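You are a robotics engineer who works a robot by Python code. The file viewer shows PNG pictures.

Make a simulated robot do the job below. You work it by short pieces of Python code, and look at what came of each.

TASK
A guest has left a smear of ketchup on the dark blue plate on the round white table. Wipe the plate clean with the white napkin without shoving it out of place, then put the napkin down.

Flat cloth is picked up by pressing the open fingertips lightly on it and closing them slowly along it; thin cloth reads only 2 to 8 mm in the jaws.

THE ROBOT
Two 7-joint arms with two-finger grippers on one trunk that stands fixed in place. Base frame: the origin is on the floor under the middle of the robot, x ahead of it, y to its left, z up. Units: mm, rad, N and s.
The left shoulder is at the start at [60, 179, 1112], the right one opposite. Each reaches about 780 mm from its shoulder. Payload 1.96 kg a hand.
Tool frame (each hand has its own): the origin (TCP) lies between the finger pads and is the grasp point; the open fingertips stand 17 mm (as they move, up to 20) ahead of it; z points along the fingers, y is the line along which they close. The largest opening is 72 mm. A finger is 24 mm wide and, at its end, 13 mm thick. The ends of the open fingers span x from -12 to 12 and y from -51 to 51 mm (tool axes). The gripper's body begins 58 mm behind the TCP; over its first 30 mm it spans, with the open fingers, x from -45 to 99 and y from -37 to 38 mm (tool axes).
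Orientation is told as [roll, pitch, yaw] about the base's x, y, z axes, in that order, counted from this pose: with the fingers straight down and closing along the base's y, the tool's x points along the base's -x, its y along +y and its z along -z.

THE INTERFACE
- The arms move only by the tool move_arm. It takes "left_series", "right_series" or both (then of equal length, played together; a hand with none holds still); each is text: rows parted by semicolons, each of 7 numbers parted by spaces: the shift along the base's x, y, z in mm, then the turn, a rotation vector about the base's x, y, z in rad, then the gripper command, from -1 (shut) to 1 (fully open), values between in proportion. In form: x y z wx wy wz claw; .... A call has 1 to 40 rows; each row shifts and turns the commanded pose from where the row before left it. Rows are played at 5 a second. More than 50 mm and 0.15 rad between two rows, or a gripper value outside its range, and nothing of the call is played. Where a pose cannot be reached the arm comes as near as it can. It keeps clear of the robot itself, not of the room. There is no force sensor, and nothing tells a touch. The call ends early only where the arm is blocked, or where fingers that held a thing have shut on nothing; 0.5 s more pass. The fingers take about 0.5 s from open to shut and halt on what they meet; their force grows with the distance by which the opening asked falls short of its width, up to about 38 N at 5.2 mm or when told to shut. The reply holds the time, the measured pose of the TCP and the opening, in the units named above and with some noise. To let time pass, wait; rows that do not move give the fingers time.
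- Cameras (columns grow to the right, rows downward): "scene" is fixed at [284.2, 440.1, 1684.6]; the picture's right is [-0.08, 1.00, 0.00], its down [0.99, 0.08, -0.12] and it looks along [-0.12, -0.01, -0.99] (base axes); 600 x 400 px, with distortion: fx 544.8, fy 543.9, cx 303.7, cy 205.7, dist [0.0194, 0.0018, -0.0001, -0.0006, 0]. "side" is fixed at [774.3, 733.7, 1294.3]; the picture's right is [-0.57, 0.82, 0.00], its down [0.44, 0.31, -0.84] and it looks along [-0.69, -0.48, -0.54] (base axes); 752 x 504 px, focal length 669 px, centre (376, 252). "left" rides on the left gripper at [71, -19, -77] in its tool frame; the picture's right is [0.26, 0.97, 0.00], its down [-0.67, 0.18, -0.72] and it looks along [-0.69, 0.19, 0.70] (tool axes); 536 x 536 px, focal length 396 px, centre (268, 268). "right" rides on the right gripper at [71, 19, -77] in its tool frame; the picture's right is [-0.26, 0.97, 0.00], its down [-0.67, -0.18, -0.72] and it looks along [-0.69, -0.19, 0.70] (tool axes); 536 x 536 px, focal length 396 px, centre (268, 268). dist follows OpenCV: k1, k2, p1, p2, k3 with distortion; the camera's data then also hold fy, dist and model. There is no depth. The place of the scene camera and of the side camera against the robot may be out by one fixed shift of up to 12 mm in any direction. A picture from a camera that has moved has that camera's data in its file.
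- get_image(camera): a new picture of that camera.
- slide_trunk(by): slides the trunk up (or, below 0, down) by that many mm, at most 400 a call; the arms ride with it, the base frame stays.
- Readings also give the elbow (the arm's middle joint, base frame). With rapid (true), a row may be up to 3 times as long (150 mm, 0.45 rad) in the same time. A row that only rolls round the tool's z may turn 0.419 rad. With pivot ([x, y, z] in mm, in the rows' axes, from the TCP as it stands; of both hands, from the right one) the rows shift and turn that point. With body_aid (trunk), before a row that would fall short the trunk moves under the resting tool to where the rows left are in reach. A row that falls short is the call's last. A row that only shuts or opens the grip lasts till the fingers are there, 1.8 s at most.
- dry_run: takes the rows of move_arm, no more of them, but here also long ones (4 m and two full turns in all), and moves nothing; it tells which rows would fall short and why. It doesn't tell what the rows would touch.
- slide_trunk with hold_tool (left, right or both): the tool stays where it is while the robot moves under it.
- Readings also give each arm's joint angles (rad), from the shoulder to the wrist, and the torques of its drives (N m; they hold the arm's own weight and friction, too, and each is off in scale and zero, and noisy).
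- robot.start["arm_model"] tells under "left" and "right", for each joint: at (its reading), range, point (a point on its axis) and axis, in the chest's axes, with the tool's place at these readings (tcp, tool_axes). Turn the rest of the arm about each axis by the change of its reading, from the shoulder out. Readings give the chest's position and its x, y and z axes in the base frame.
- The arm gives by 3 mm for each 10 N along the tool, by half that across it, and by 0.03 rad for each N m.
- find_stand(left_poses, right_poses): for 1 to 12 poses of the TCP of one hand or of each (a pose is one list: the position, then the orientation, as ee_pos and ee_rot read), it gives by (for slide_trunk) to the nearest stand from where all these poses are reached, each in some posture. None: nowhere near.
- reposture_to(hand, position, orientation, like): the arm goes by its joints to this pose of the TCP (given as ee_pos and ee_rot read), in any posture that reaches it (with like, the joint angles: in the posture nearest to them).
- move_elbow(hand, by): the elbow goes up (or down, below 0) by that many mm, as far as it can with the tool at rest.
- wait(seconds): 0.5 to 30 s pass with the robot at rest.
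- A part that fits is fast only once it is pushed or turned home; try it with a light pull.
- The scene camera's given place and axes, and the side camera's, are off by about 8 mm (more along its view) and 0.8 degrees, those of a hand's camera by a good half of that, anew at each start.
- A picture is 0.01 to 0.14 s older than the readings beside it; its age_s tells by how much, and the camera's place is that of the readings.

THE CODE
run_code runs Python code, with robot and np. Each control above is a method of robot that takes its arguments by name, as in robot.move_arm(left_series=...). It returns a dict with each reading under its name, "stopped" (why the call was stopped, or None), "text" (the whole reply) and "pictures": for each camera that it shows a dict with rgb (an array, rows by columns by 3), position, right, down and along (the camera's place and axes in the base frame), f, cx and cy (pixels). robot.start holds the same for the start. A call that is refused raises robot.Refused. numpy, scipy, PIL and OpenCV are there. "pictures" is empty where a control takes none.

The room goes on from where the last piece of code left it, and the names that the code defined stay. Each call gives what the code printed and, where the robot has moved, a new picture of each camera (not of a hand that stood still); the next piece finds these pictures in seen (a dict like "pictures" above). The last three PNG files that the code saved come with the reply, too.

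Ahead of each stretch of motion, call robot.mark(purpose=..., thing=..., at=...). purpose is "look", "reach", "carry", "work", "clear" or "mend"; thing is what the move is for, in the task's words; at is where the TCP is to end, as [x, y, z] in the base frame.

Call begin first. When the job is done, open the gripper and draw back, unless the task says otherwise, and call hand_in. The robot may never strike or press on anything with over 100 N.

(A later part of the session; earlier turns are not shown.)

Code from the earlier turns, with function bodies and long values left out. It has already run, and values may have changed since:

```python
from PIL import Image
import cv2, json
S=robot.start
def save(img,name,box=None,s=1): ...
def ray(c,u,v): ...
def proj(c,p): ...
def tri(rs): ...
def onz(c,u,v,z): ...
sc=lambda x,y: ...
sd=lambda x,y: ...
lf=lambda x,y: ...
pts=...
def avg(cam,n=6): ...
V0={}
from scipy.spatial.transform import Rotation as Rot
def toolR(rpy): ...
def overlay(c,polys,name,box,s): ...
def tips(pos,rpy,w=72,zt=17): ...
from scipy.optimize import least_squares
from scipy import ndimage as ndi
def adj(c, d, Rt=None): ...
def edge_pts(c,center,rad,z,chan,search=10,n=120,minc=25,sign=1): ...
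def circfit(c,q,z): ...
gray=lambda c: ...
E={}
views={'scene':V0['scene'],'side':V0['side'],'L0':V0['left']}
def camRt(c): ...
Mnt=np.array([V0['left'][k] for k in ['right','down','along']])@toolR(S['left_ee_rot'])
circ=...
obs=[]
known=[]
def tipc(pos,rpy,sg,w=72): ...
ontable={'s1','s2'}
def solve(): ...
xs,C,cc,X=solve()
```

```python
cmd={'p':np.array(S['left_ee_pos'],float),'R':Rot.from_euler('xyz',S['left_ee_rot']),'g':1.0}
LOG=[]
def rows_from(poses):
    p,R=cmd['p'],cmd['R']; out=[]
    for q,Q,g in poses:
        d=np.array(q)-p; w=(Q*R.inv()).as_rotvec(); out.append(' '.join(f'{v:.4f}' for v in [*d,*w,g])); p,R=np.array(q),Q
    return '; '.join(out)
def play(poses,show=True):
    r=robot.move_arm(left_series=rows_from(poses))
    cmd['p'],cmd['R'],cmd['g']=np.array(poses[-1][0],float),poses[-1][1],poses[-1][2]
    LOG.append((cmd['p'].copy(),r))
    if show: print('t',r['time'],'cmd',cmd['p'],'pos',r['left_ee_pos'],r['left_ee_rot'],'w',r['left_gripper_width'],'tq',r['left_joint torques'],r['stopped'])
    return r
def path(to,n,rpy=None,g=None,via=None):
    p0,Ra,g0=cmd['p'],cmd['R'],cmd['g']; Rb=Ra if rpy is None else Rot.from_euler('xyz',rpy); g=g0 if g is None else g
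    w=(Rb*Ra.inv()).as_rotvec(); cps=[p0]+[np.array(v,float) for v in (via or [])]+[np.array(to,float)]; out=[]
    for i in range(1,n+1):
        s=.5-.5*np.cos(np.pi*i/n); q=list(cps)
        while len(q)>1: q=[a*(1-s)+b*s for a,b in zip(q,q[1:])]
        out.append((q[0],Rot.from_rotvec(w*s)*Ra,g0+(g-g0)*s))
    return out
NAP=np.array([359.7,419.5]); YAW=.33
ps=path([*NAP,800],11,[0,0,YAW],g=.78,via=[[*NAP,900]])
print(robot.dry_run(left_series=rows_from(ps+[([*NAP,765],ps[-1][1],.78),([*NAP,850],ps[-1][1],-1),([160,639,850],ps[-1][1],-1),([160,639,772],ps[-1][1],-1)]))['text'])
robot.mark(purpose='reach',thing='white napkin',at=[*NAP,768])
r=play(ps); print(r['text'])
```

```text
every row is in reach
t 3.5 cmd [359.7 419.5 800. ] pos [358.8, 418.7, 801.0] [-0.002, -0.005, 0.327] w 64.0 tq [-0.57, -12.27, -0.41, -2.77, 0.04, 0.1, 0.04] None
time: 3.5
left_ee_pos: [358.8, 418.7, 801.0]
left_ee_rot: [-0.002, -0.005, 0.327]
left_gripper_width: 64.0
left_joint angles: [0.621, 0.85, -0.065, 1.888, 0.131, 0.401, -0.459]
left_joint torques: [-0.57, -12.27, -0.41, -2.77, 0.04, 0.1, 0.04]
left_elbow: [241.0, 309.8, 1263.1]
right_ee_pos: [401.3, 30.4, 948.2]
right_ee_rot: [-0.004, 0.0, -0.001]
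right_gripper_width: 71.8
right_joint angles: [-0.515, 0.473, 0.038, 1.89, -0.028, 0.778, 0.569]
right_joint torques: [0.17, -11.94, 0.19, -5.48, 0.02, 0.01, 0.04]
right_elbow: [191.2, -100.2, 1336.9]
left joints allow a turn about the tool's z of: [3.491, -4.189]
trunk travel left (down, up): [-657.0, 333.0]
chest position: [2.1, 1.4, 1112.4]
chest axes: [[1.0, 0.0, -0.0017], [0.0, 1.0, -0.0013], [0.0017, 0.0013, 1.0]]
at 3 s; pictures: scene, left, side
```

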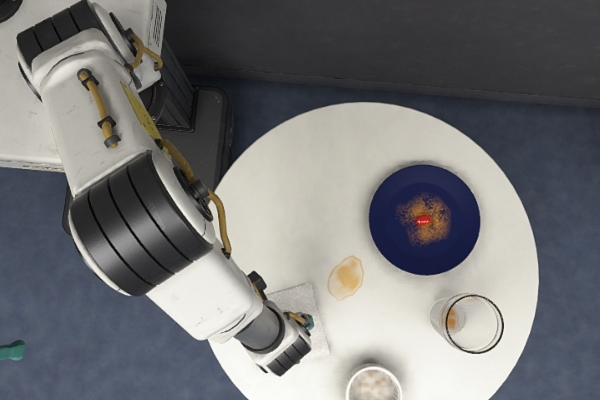

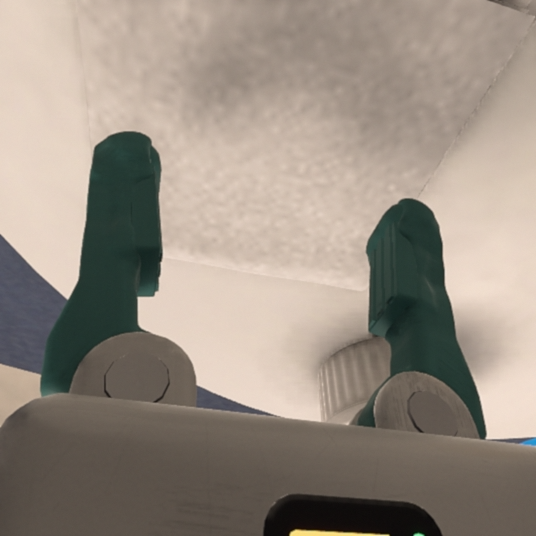

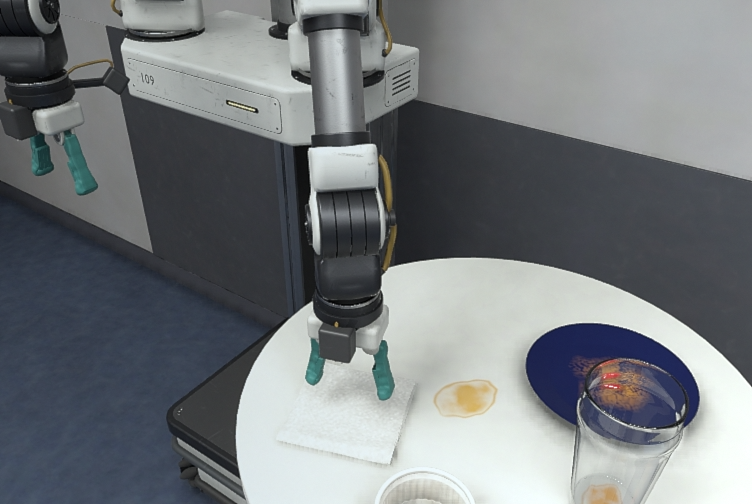

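```python
r1=r
V1={cam:avg(cam,5)[0] for cam in ['scene','side','left']}
def cal(c,n):
    return adj(c,xs[0:6]) if n=='scene' else adj(c,xs[6:12]) if n=='side' else adj(c,xs[12:18],camRt(c))
pl=tips(r['left_ee_pos'],r['left_ee_rot'],64,18)+[[X[k] for k in 'ABCD']]
overlay(cal(V1['side'],'side'),pl,'a.png',(265,320,435,475),6)
overlay(cal(V1['scene'],'scene'),pl,'b.png',(230,270,350,385),8)
c=cal(V1['left'],'left'); c['rgb']=np.clip((c['f32']-120)*2.2,0,255).astype(np.uint8)
tc=[[cc['t'][0]+cc['t'][3]*np.cos(a),cc['t'][1]+cc['t'][3]*np.sin(a),cc['t'][2]] for a in np.linspace(-1.3,.3,30)]
overlay(c,pl+[tc],'c.png',(0,0,536,536),2)
```

```text
at 3 s; pictures: a.png, b.png, c.png
```

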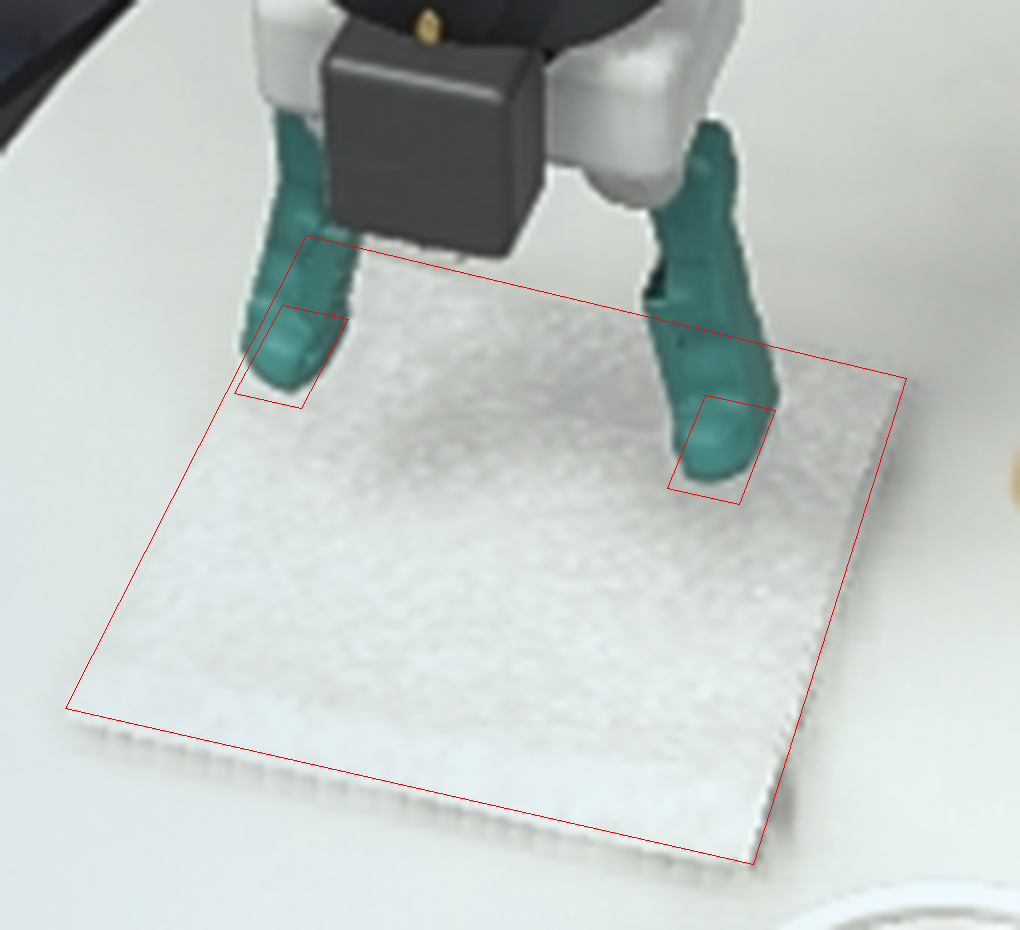

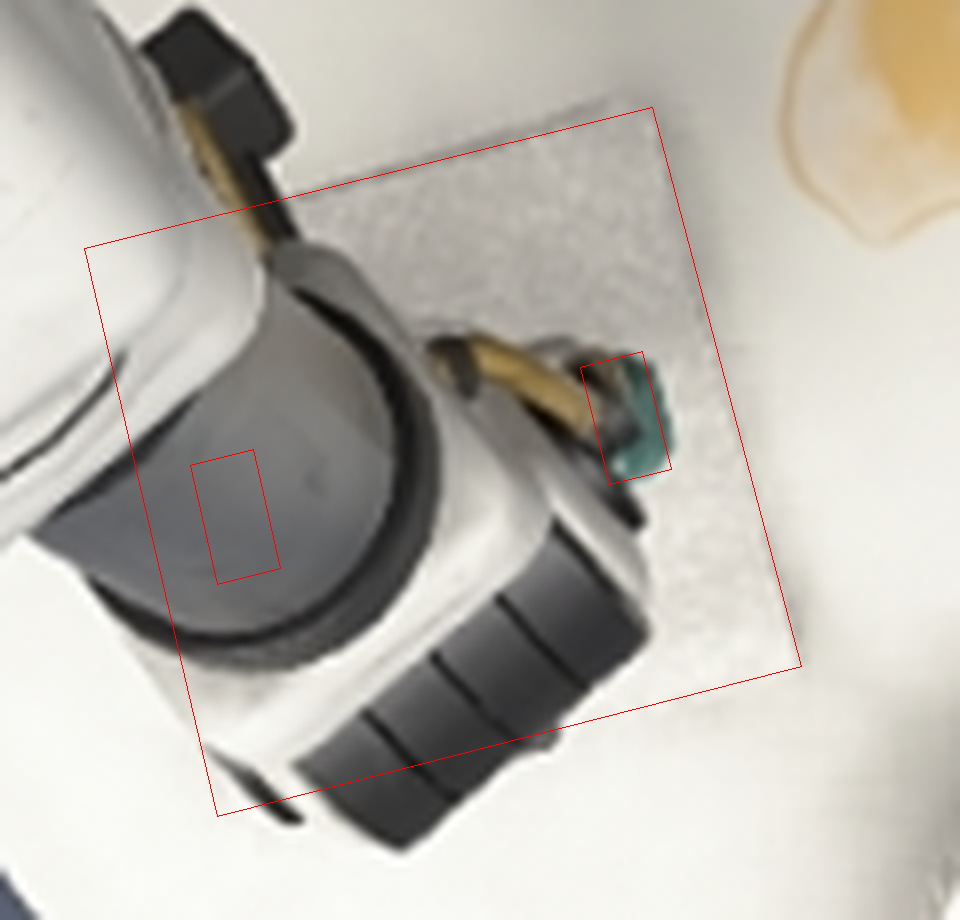

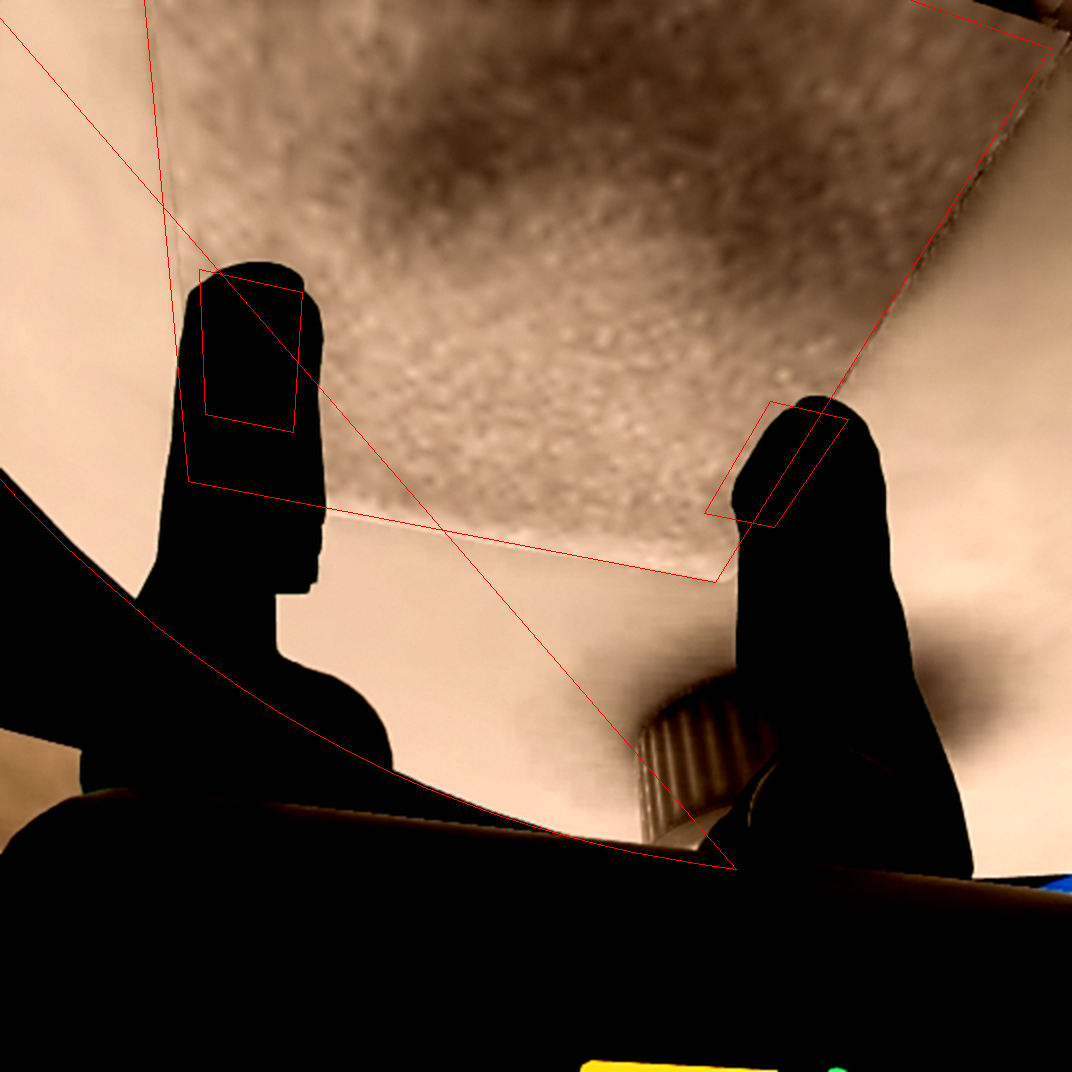

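```python
views['L1']=V1['left']
c=cal(V1['left'],'left')
q=edge_pts(c,cc['t'][:2],cc['t'][3],cc['t'][2],gray(V1['left']),sign=-1,minc=20,search=6,n=240)
q=q[((q[:,0]<62)|((q[:,0]>202)&(q[:,0]<255)))&(q[:,1]<412)]; print(len(q))
circ.append(('t','L1',q))
obs+= [('B','L1',np.array([1066,37])/2,2),('C','L1',np.array([724,584])/2,2)]
xs,C,cc,X=solve(); print(X)
# napkin texture: plane sweep between the two hand views
def ortho(c,ctr,half,z,res=1.,g=None):
    a=np.arange(-half,half+.01,res); Xg,Yg=np.meshgrid(a+ctr[0],a+ctr[1],indexing='ij')
    q=proj(c,np.c_[Xg.ravel(),Yg.ravel(),np.full(Xg.size,z)])-.5
    src=c['rgb'] if g is None else g.astype(np.float32)
    return cv2.remap(src,q[:,0].reshape(Xg.shape).astype(np.float32),q[:,1].reshape(Xg.shape).astype(np.float32),cv2.INTER_CUBIC)
bp=lambda a:ndi.gaussian_filter(a,1.6)-ndi.gaussian_filter(a,6)
for ctr in [(345,400),(340,440),(375,405),(370,440)]:
    a=bp(ortho(C['L1'],ctr,14,752,.5,gray(V1['left'])))
    for n,v in [('L0',V0['left']),('side',V0['side']),('scene',V0['scene'])]:
        b=bp(ortho(C[n],ctr,20,752,.5,gray(v))); m=cv2.matchTemplate(b,a,cv2.TM_CCOEFF_NORMED); i=np.unravel_index(m.argmax(),m.shape); d=(np.array(i)-12)*.5
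        print(ctr,n,round(m.max(),2),d,tri([ray(C['L1'],*proj(C['L1'],[*ctr,752])),ray(C[n],*proj(C[n],[*(d+ctr),752]))]))
```

```text
10
cost 22.167479487367224 223
[[-11.737   0.689  -3.897   0.002   0.005   0.005]
 [ -4.259  10.596  -0.475   0.002   0.002   0.005]
 [ -2.436  -0.161  -0.411  -0.004   0.004  -0.003]]
[248.61  547.765 748.016 291.833 158.968 637.47  766.575  93.834] 
 sd [1.479 1.397 1.516 1.028 1.594 1.47  1.608 0.376]
{'A': array([321.964, 341.018, 755.772]), 'B': array([282.506, 456.677, 751.222]), 'C': array([394.599, 497.682, 751.349]), 'D': array([435.113, 379.737, 749.032]), 's1': array([228.843, 523.07 , 748.071]), 's2': array([305.959, 506.743, 748.044])}
(345, 400) L0 0.7 [0. 0.] (array([345.037, 399.998, 751.873]), [0.0, 0.0])
(345, 400) side 0.69 [2.5 1.5] (array([345.844, 400.267, 749.895]), [0.1, 0.1])
(345, 400) scene 0.69 [2. 1.] (array([347.361, 400.906, 745.919]), [0.2, 0.2])
(340, 440) L0 0.88 [0. 0.] (array([339.985, 439.983, 751.999]), [0.0, 0.0])
(340, 440) side 0.87 [2.  1.5] (array([340.636, 440.681, 750.361]), [0.2, 0.2])
(340, 440) scene 0.85 [1.5 1. ] (array([341.32 , 441.202, 749.175]), [0.4, 0.4])
(375, 405) L0 0.9 [0. 0.] (array([374.89 , 404.956, 752.164]), [0.0, 0.0])
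(375, 405) side 0.89 [2.  1.5] (array([375.918, 405.412, 750.394]), [0.1, 0.1])
(375, 405) scene 0.87 [2. 1.] (array([377.455, 405.858, 747.947]), [0.0, 0.0])
(370, 440) L0 0.96 [0. 0.] (array([369.958, 439.965, 752.053]), [0.0, 0.0])
(370, 440) side 0.92 [2.  1.5] (array([370.896, 440.696, 750.485]), [0.1, 0.1])
(370, 440) scene 0.93 [1.5 1.5] (array([371.812, 441.528, 748.843]), [0.0, 0.0])
at 3 s; pictures: none, as the robot has not moved
```

```python
AM=S['arm_model']['left']
def fk(q):
    pts_=[np.array(p,float) for p in AM['point']]+[np.array(AM['tcp'],float)]; ax=[np.array(a,float) for a in AM['axis']]
    for i in range(7):
        R=Rot.from_rotvec(ax[i]/np.linalg.norm(ax[i])*(q[i]-AM['at'][i])).as_matrix()
        for j in range(i+1,8): pts_[j]=pts_[i]+R@(pts_[j]-pts_[i])
        for j in range(i+1,7): ax[j]=R@ax[j]
    return pts_,ax
def jac(q):
    p,a=fk(q); return np.array([np.cross(a[i],p[7]-p[i])/1000 for i in range(7)])
print(jac(r['left_joint angles']))
NAP=np.array([359,419.])
robot.mark(purpose='reach',thing='white napkin',at=[*NAP,768])
r=play(path([*NAP,773],5)); base=np.array(r['left_joint torques'])
for z in [771,769.5,768]:
    r=play(path([*NAP,z],1))
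    if r['left_joint torques'][1]-base[1]>1.2: break
```

```text
[[-0.24   0.297  0.   ]
 [-0.251 -0.18  -0.382]
 [ 0.293 -0.385 -0.017]
 [-0.368 -0.278 -0.157]
 [ 0.052 -0.052  0.   ]
 [-0.133 -0.133 -0.001]
 [-0.    -0.    -0.   ]]
t 4.8 cmd [359. 419. 773.] pos [358.6, 417.8, 774.0] [-0.002, -0.004, 0.327] w 64.0 tq [-0.13, -12.51, -0.27, -2.36, 0.06, -0.07, -0.01] None
t 5.3 cmd [359. 419. 771.] pos [358.0, 418.2, 772.8] [-0.002, -0.004, 0.327] w 64.0 tq [-0.15, -11.79, -0.32, -2.8, 0.04, -0.04, 0.02] None
t 5.7 cmd [359.  419.  769.5] pos [358.9, 418.1, 771.4] [-0.002, -0.004, 0.327] w 64.0 tq [-0.25, -11.95, -0.28, -2.69, 0.06, -0.05, 0.03] None
t 6.1 cmd [359. 419. 768.] pos [358.1, 416.9, 771.7] [-0.002, -0.005, 0.327] w 64.0 tq [-0.87, -10.37, -0.36, -2.21, 0.09, -0.02, 0.05] None
at 6 s; pictures: scene, left, side
```

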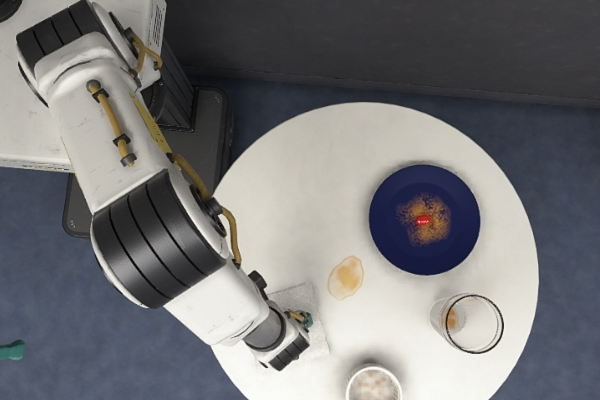

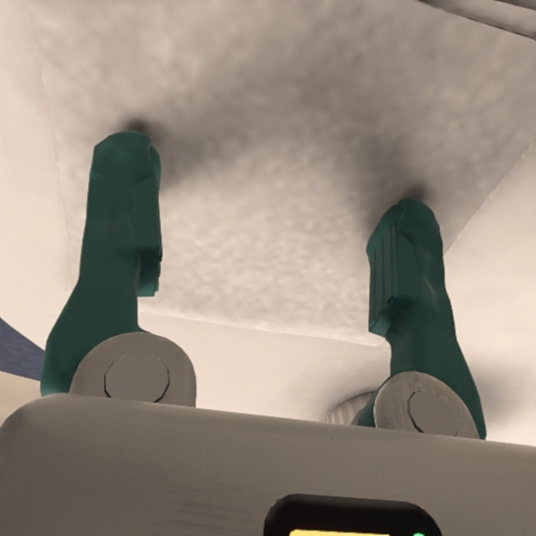

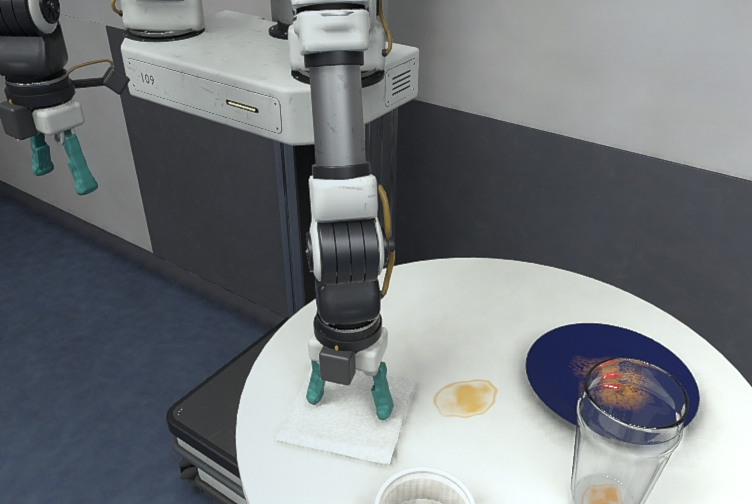

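```python
ps=[]
for i in range(1,13):
    ps.append(([*NAP,768+1.0*min(1,i/5)],cmd['R'],.78-1.78*i/12))
ps.append(ps[-1])
r=play(ps)
v=robot.get_image(camera='side')['pictures']['side']; save(v['rgb'],'a.png',(265,320,435,475),6)
```

```text
t 21.1 cmd [359. 419. 769.] pos [360.0, 418.1, 769.7] [-0.002, 0.001, 0.329] w 3.2 tq [-0.31, -11.72, -0.5, -2.21, 0.02, 0.01, 0.02] None
at 22 s; pictures: scene, left, side, a.png
```

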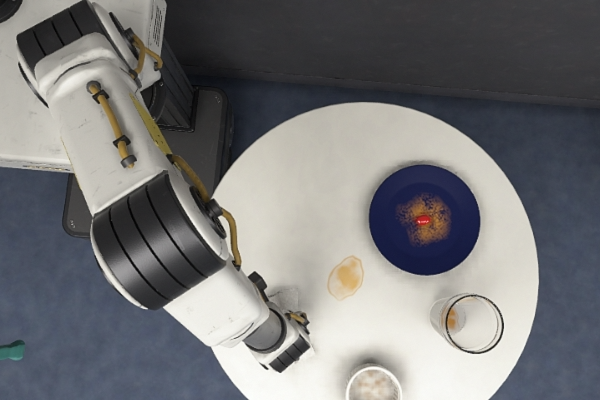

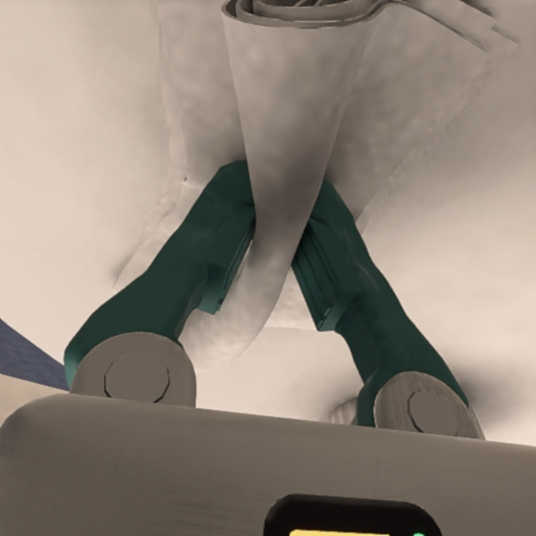

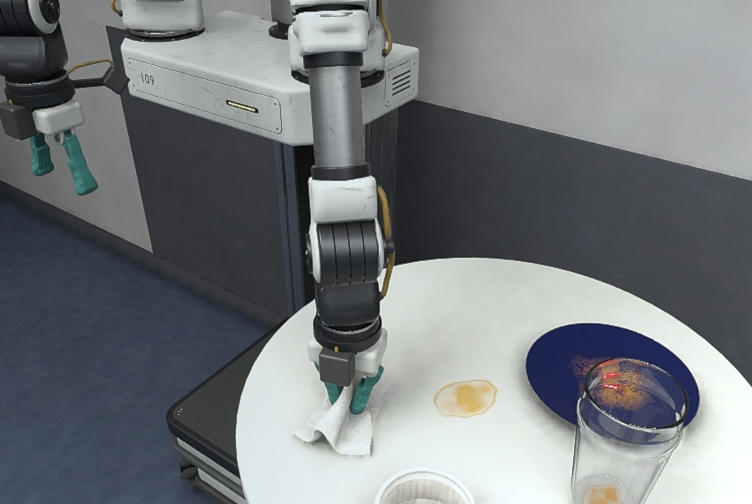

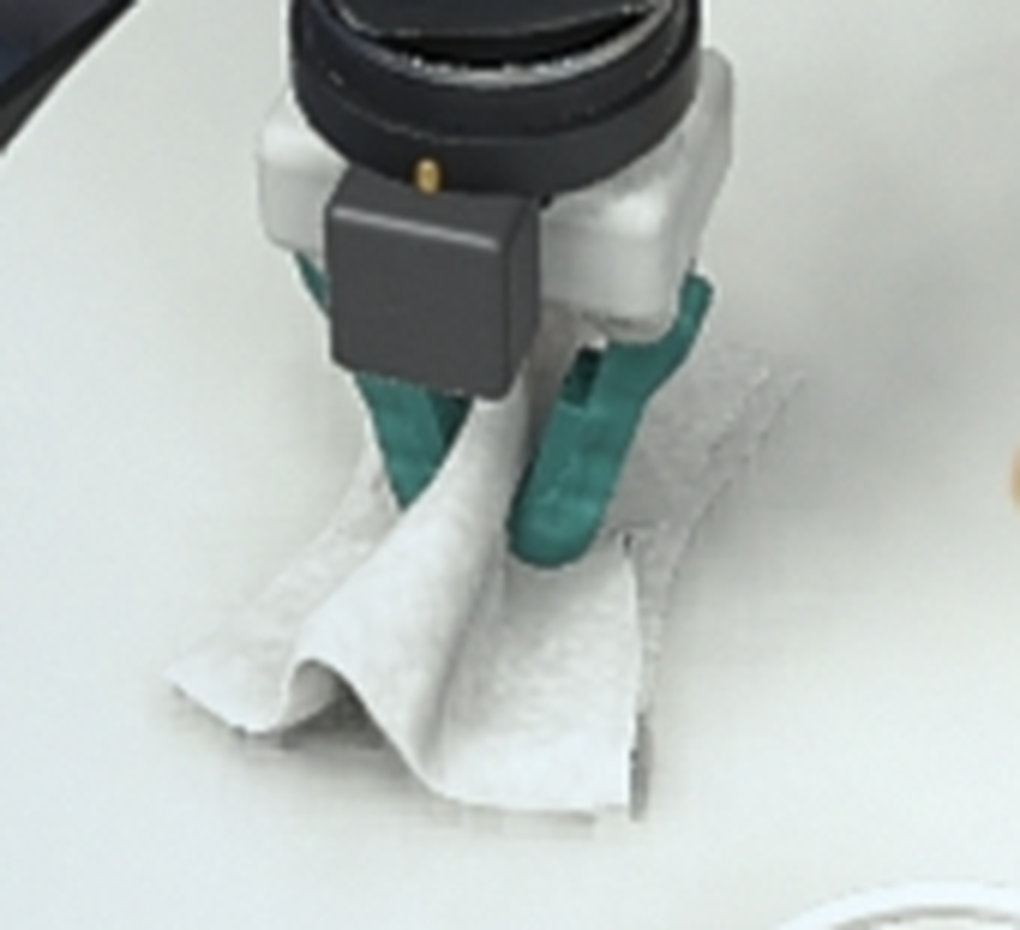

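```python
robot.mark(purpose='carry',thing='white napkin',at=[168,612,835])
r=play(path([168,612,835],15,via=[[359,419,900],[190,570,890]]))
V2={cam:avg(cam,4)[0] for cam in ['scene','side','left']}; r2=r
save(V2['side']['rgb'],'a.png',(500,230,740,450),4.5)
save(V2['left']['rgb'],'b.png',None,2)
```

```text
t 26.5 cmd [168. 612. 835.] pos [168.6, 611.7, 836.4] [-0.002, 0.001, 0.329] w 3.2 tq [-0.02, -12.67, -0.57, -4.13, 0.04, -0.07, -0.02] None
at 33 s; pictures: scene, left, side, a.png, b.png
```

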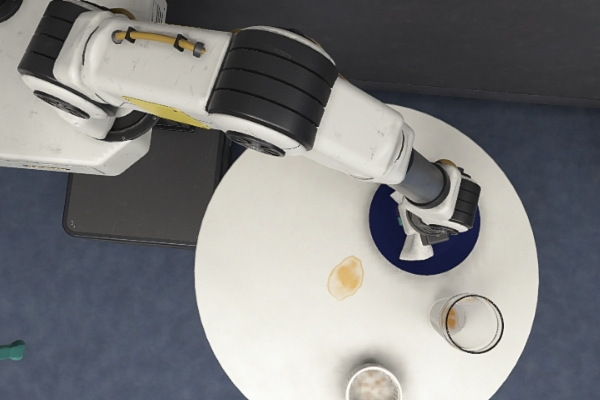

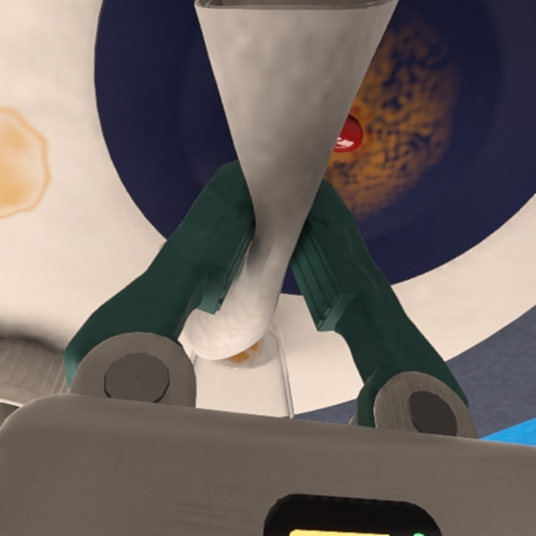

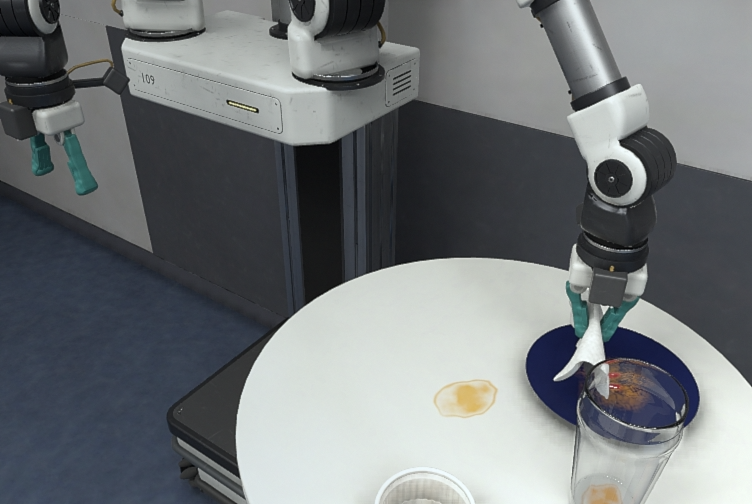

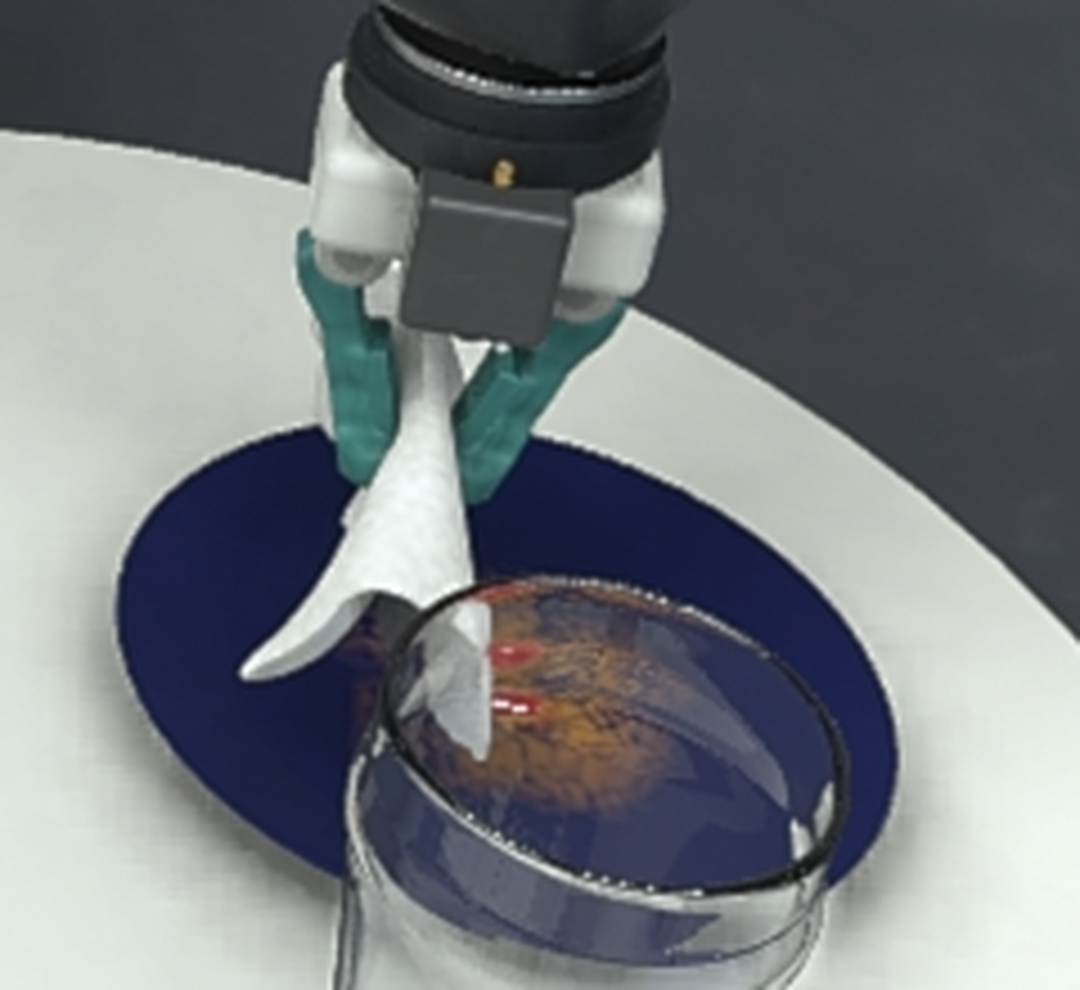

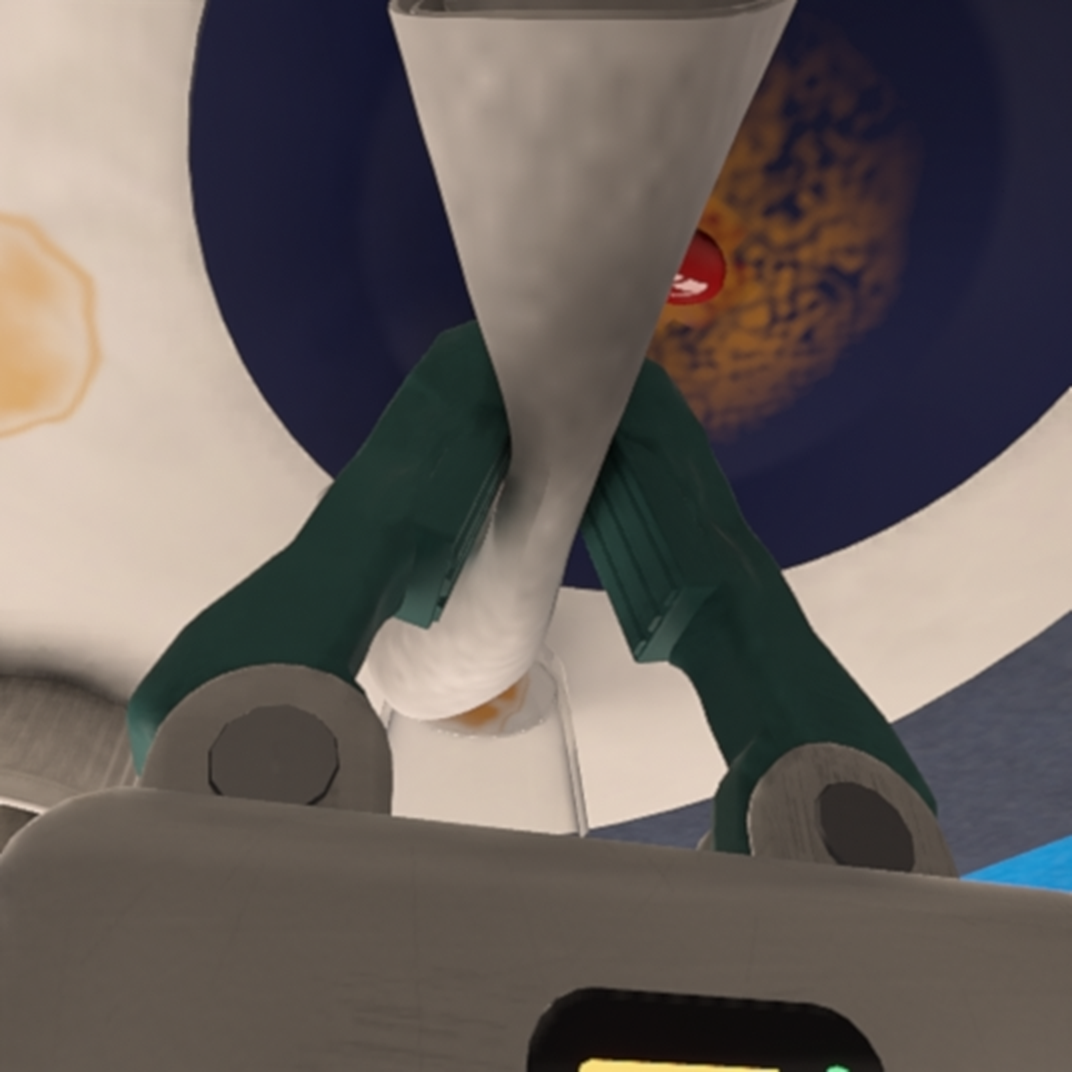

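```python
views['L2']=V2['left']; c=cal(V2['left'],'left'); g2=gray(V2['left'])
q=edge_pts(c,cc['t'][:2],cc['t'][3],cc['t'][2],g2,sign=-1,minc=20,search=6,n=240)
q=q[(((q[:,0]>300)&(q[:,0]<352))|(q[:,0]>452))&(q[:,1]<416)]; circ.append(('t','L2',q)); print(len(q))
q=edge_pts(c,cc['p'][:2],cc['p'][3],cc['p'][2],g2,sign=1,minc=30,search=10,n=90)
q=q[((q[:,0]<158)&(q[:,1]<235))|((q[:,0]>398))|((q[:,0]>284)&(q[:,0]<300))]; circ.append(('p','L2',q)); print(len(q))
xs,C,cc,X=solve()
def match(n1,g1,n2,g2_,ctr,z,half=12,bpf=bp):
    a=bpf(ortho(C[n1],ctr,half,z,.5,g1)); b=bpf(ortho(C[n2],ctr,half+8,z,.5,g2_))
    m=cv2.matchTemplate(b,a,cv2.TM_CCOEFF_NORMED); m=ndi.zoom(m,(m.shape[0]*4-3)/m.shape[0],order=3); i=np.unravel_index(m.argmax(),m.shape); d=(np.array(i)/4-16)*.5
    u1=proj(C[n1],[*ctr,z]); u2=proj(C[n2],[*(d+ctr),z]); return m.max(),d,u1,u2,tri([ray(C[n1],*u1),ray(C[n2],*u2)])
rb=lambda v:v['f32'][...,0]-v['f32'][...,2]
obs=[o for o in obs if o[0] in 'ABCD']; ontable=set()
for i,ctr in enumerate([(243,522),(268,535),(292,510),(262,497)]):
    k=f'st{i}'; ontable.add(k); first=True
    for n in ['scene','side']+(['L2'] if i<0 else []):
        m,d,u1,u2,t=match('L0',rb(views['L0']),n,rb(views[n]),ctr,cc['t'][2],16); print(k,n,round(m,2),d,t)
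        if first: obs.append((k,'L0',u1,.3)); first=False
        obs.append((k,n,u2,.3))
for i,ctr in enumerate([(345,400),(340,440),(375,405),(370,440)]):
    k=f'n{i}'; first=True
    for n in ['scene','side','L0']:
        m,d,u1,u2,t=match('L1',gray(views['L1']),n,gray(views[n]),ctr,751.5,14)
        if first: obs.append((k,'L1',u1,.4)); first=False
        obs.append((k,n,u2,.3))
for i,ctr in enumerate([(148,660),(163,664),(180,660)]):
    m,d,u1,u2,t=match('L2',rb(views['L2']),'scene',rb(views['scene']),ctr,755,10); print(i,round(m,2),d,t)
    if m>.6: obs+=[(f'f{i}','L2',u1,.4),(f'f{i}','scene',u2,.3)]
xs,C,cc,X=solve(); print(X)
Image.fromarray(np.hstack([ortho(C[n],cc['p'][:2],100,754,.35) for n in ['scene','L2']])).save('a.png')
```

```text
16
28
cost 24.677223027649372 251
[[-10.972   0.823  -1.273   0.002   0.006   0.004]
 [ -1.693  10.635   0.455   0.002   0.002   0.002]
 [ -2.121  -1.166   0.266  -0.006   0.005  -0.002]]
[248.179 548.571 746.375 293.198 158.302 638.861 765.024  94.285] 
 sd [1.423 1.31  1.257 0.714 1.372 1.257 1.214 0.269]
st0 scene 0.87 [ 0.625 -0.25 ] (array([243.31 , 521.962, 745.997]), [0.3, 0.3])
st0 side 0.9 [-1.25  -1.125] (array([242.83 , 521.391, 747.496]), [0.1, 0.1])
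st1 scene 0.89 [ 0.75  -0.125] (array([268.444, 535.16 , 745.558]), [0.3, 0.3])
st1 side 0.94 [-1.125 -1.   ] (array([267.776, 534.428, 747.349]), [0.1, 0.1])
st2 scene 0.9 [0.5  0.25] (array([292.44 , 510.421, 745.091]), [0.1, 0.1])
st2 side 0.94 [-1.375 -0.75 ] (array([291.618, 509.625, 747.378]), [0.1, 0.1])
st3 scene 0.93 [0.375 0.25 ] (array([262.293, 497.376, 745.15 ]), [0.1, 0.1])
st3 side 0.95 [-1.375 -0.75 ] (array([261.7  , 496.656, 747.398]), [0.1, 0.1])
0 0.76 [-0.125 -0.25 ] (array([147.892, 659.667, 755.535]), [0.0, 0.0])
1 0.7 [-0.625 -0.125] (array([162.567, 663.508, 756.067]), [0.2, 0.2])
2 0.36 [0.375 0.5  ] (array([180.326, 660.605, 754.149]), [0.1, 0.1])
cost 32.51002316766274 305
[[-11.21    0.981  -1.644   0.002   0.006   0.   ]
 [  1.112  10.84   -0.841   0.      0.004  -0.   ]
 [ -3.309  -1.033   0.25   -0.006   0.004  -0.005]]
[248.822 548.581 747.266 292.756 159.261 639.32  765.118  94.299] 
 sd [1.328 1.177 1.144 0.567 1.271 1.103 1.164 0.24 ]
{'A': array([322.588, 341.236, 755.313]), 'B': array([283.306, 457.08 , 749.979]), 'C': array([395.749, 498.167, 750.108]), 'D': array([436.163, 379.778, 748.061]), 'f0': array([148.851, 660.194, 755.54 ]), 'f1': array([163.598, 663.923, 756.099]), 'n0': array([347.3  , 401.3  , 749.181]), 'n1': array([342.034, 441.854, 749.437]), 'n2': array([377.684, 406.456, 749.412]), 'n3': array([372.445, 441.952, 749.522]), 'st0': array([243.763, 521.819, 747.344]), 'st1': array([268.731, 534.861, 747.31 ]), 'st2': array([292.646, 510.065, 747.339]), 'st3': array([262.713, 497.07 , 747.343])}
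at 33 s; pictures: a.png
```

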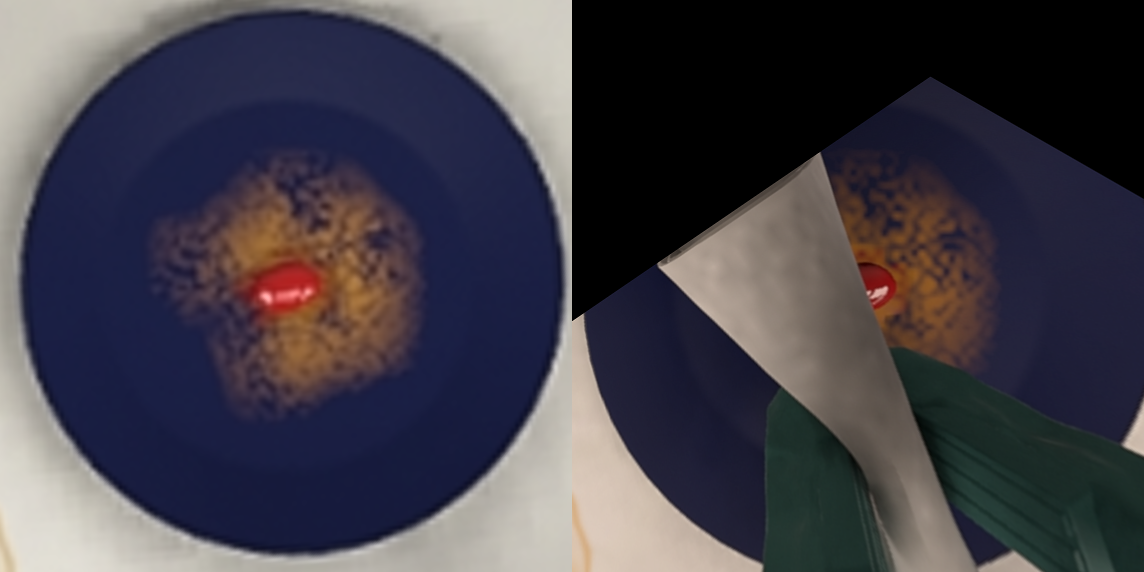

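```python
PC=cc['p'][:2].copy(); ZR,RR=cc['p'][2],cc['p'][3]
def plate_now(v=None):
    v=v or robot.get_image(camera='side')['pictures']['side']; c=cal(v,'side')
    q=edge_pts(c,PC,RR,ZR,gray(v),n=90,search=12,minc=35)
    Xq=np.array([onz(c,*u,ZR)[:2] for u in q]); f=lambda p:np.linalg.norm(Xq-p,axis=1)-RR
    s=least_squares(f,PC,loss='cauchy',f_scale=.7); return s.x-PC,int((abs(f(s.x))<1).sum())
print(plate_now(V0['side']),plate_now(V2['side']))
ST=np.array([168,608.])
robot.mark(purpose='reach',thing='dark blue plate',at=[*ST,778])
r=play(path([*ST,786],8))
r=play(path([*ST,783],1))
print(jac(r['left_joint angles']))
v=robot.get_image(camera='side')['pictures']['side']; save(v['rgb'],'a.png',(500,260,720,450),5); print(plate_now(v))
```

```text
(array([0.067, 0.027]), 64) (array([0.187, 0.083]), 55)
t 36.0 cmd [168. 608. 786.] pos [168.6, 607.3, 787.7] [-0.002, 0.001, 0.329] w 3.2 tq [-0.08, -13.04, -0.47, -3.64, 0.0, 0.02, -0.01] None
t 36.8 cmd [168. 608. 783.] pos [168.7, 607.4, 783.7] [-0.002, 0.001, 0.329] w 3.2 tq [-0.24, -13.26, -0.49, -3.15, 0.04, -0.1, 0.0] None
[[-0.427  0.107 -0.   ]
 [-0.094 -0.312 -0.44 ]
 [ 0.489 -0.137 -0.018]
 [-0.123 -0.42  -0.192]
 [ 0.096 -0.017  0.   ]
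 [-0.033 -0.185 -0.   ]
 [-0.    -0.    -0.   ]]
(array([0.252, 0.106]), 51)
at 38 s; pictures: scene, left, side, a.png
```

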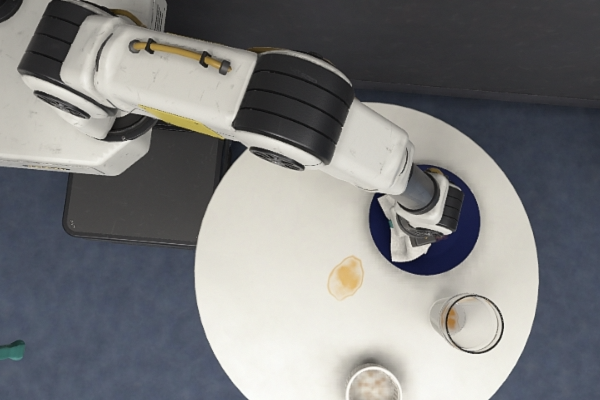

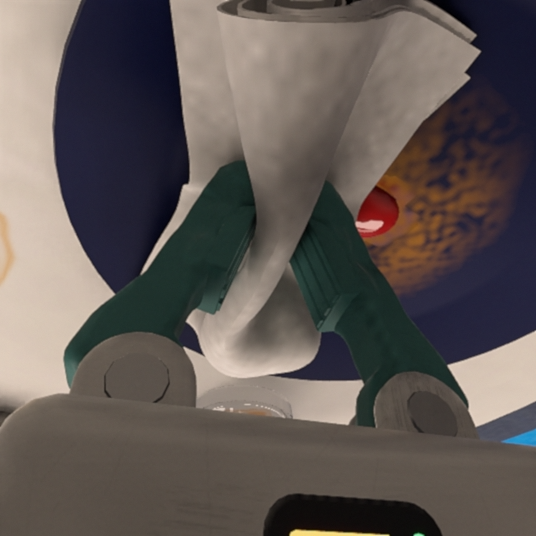

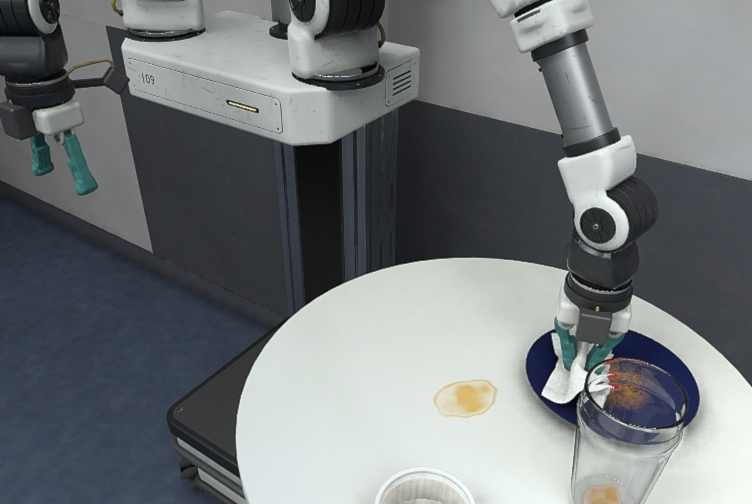

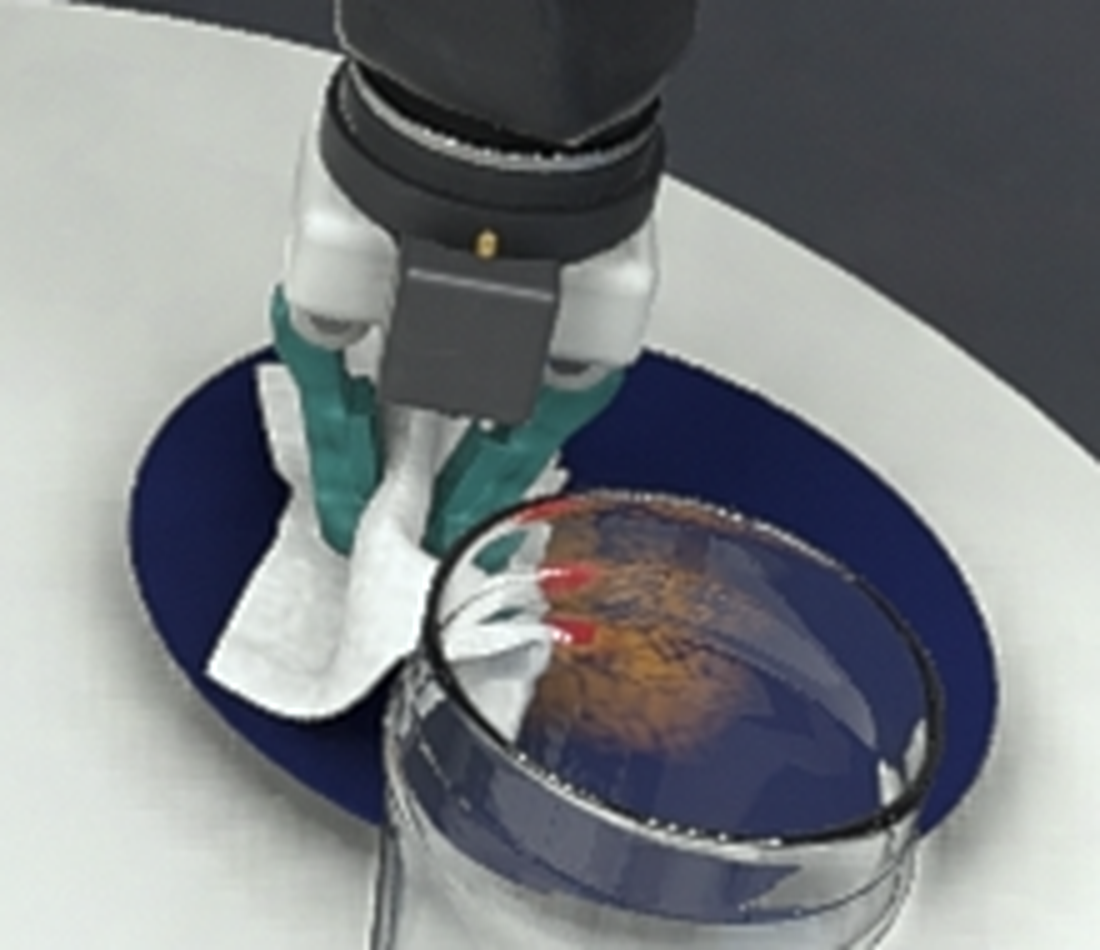

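```python
robot.mark(purpose='work',thing='dark blue plate',at=[*ST,777])
for z in [780,778,776.8,775.6,774.4]:
    r=play(path([*ST,z],1))
    if r['left_joint torques'][1]>-12.0 or r['left_ee_pos'][2]-z>2.6: break
```

```text
t 38.6 cmd [168. 608. 780.] pos [167.4, 607.5, 781.7] [-0.003, 0.001, 0.329] w 3.2 tq [-0.35, -13.19, -0.44, -3.28, 0.05, -0.06, 0.03] None
t 39.4 cmd [168. 608. 778.] pos [167.5, 606.7, 778.7] [-0.002, 0.001, 0.329] w 3.2 tq [-0.25, -13.28, -0.52, -3.11, 0.03, -0.01, 0.0] None
t 40.1 cmd [168.  608.  776.8] pos [168.2, 607.5, 778.7] [-0.002, 0.001, 0.329] w 3.2 tq [-0.07, -12.88, -0.38, -2.84, 0.04, -0.01, -0.02] None
t 40.9 cmd [168.  608.  775.6] pos [168.1, 607.3, 778.2] [-0.002, -0.001, 0.329] w 3.2 tq [-0.03, -11.2, -0.34, -2.75, 0.04, 0.01, 0.0] None
at 41 s; pictures: scene, left, side
```

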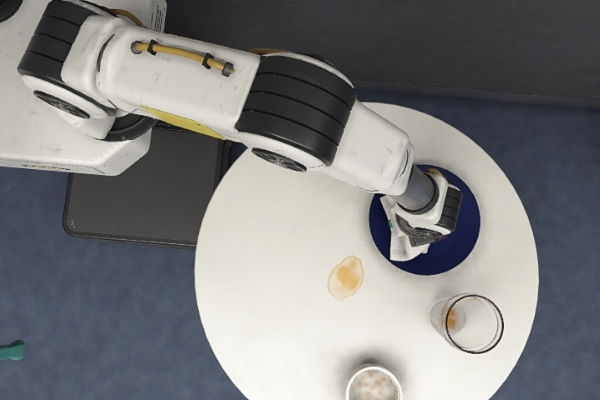

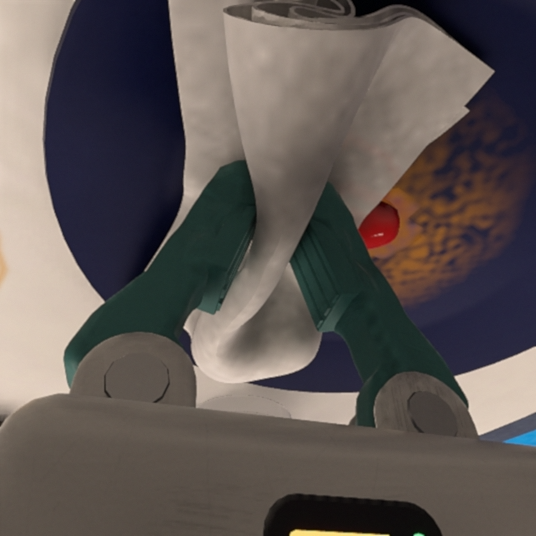

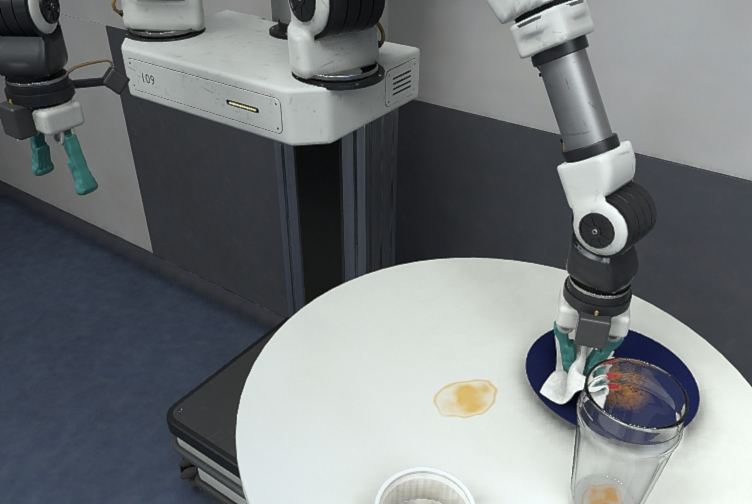

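```python
ey=np.array([-np.sin(YAW),np.cos(YAW)]); ex=np.array([np.cos(YAW),np.sin(YAW)])
ZW=776.1
robot.mark(purpose='work',thing='smear of ketchup',at=[*(ST+66*ey),ZW])
r=play(path([*(ST+14*ey),ZW],3)); d=plate_now(); print(d)
if np.linalg.norm(d[0])<2:
    r=play(path([*(ST+66*ey),ZW],7)); print(plate_now())
v=robot.get_image(camera='side')['pictures']['side']; save(v['rgb'],'a.png',(500,260,720,450),5)
v=robot.get_image(camera='scene')['pictures']['scene']; save(v['rgb'],'b.png',(355,150,495,290),7)
```

```text
t 42.0 cmd [163.463 621.245 776.1  ] pos [163.4, 620.9, 778.8] [-0.003, 0.001, 0.329] w 3.2 tq [-0.37, -12.53, -0.69, -2.93, -0.02, -0.22, 0.03] None
(array([0.316, 0.118]), 49)
t 44.5 cmd [146.613 670.439 776.1  ] pos [146.4, 670.5, 777.5] [-0.002, -0.001, 0.329] w 3.2 tq [0.29, -13.31, -0.69, -3.4, 0.0, -0.2, -0.02] None
(array([0.179, 0.124]), 51)
at 46 s; pictures: scene, left, side, a.png, b.png
```

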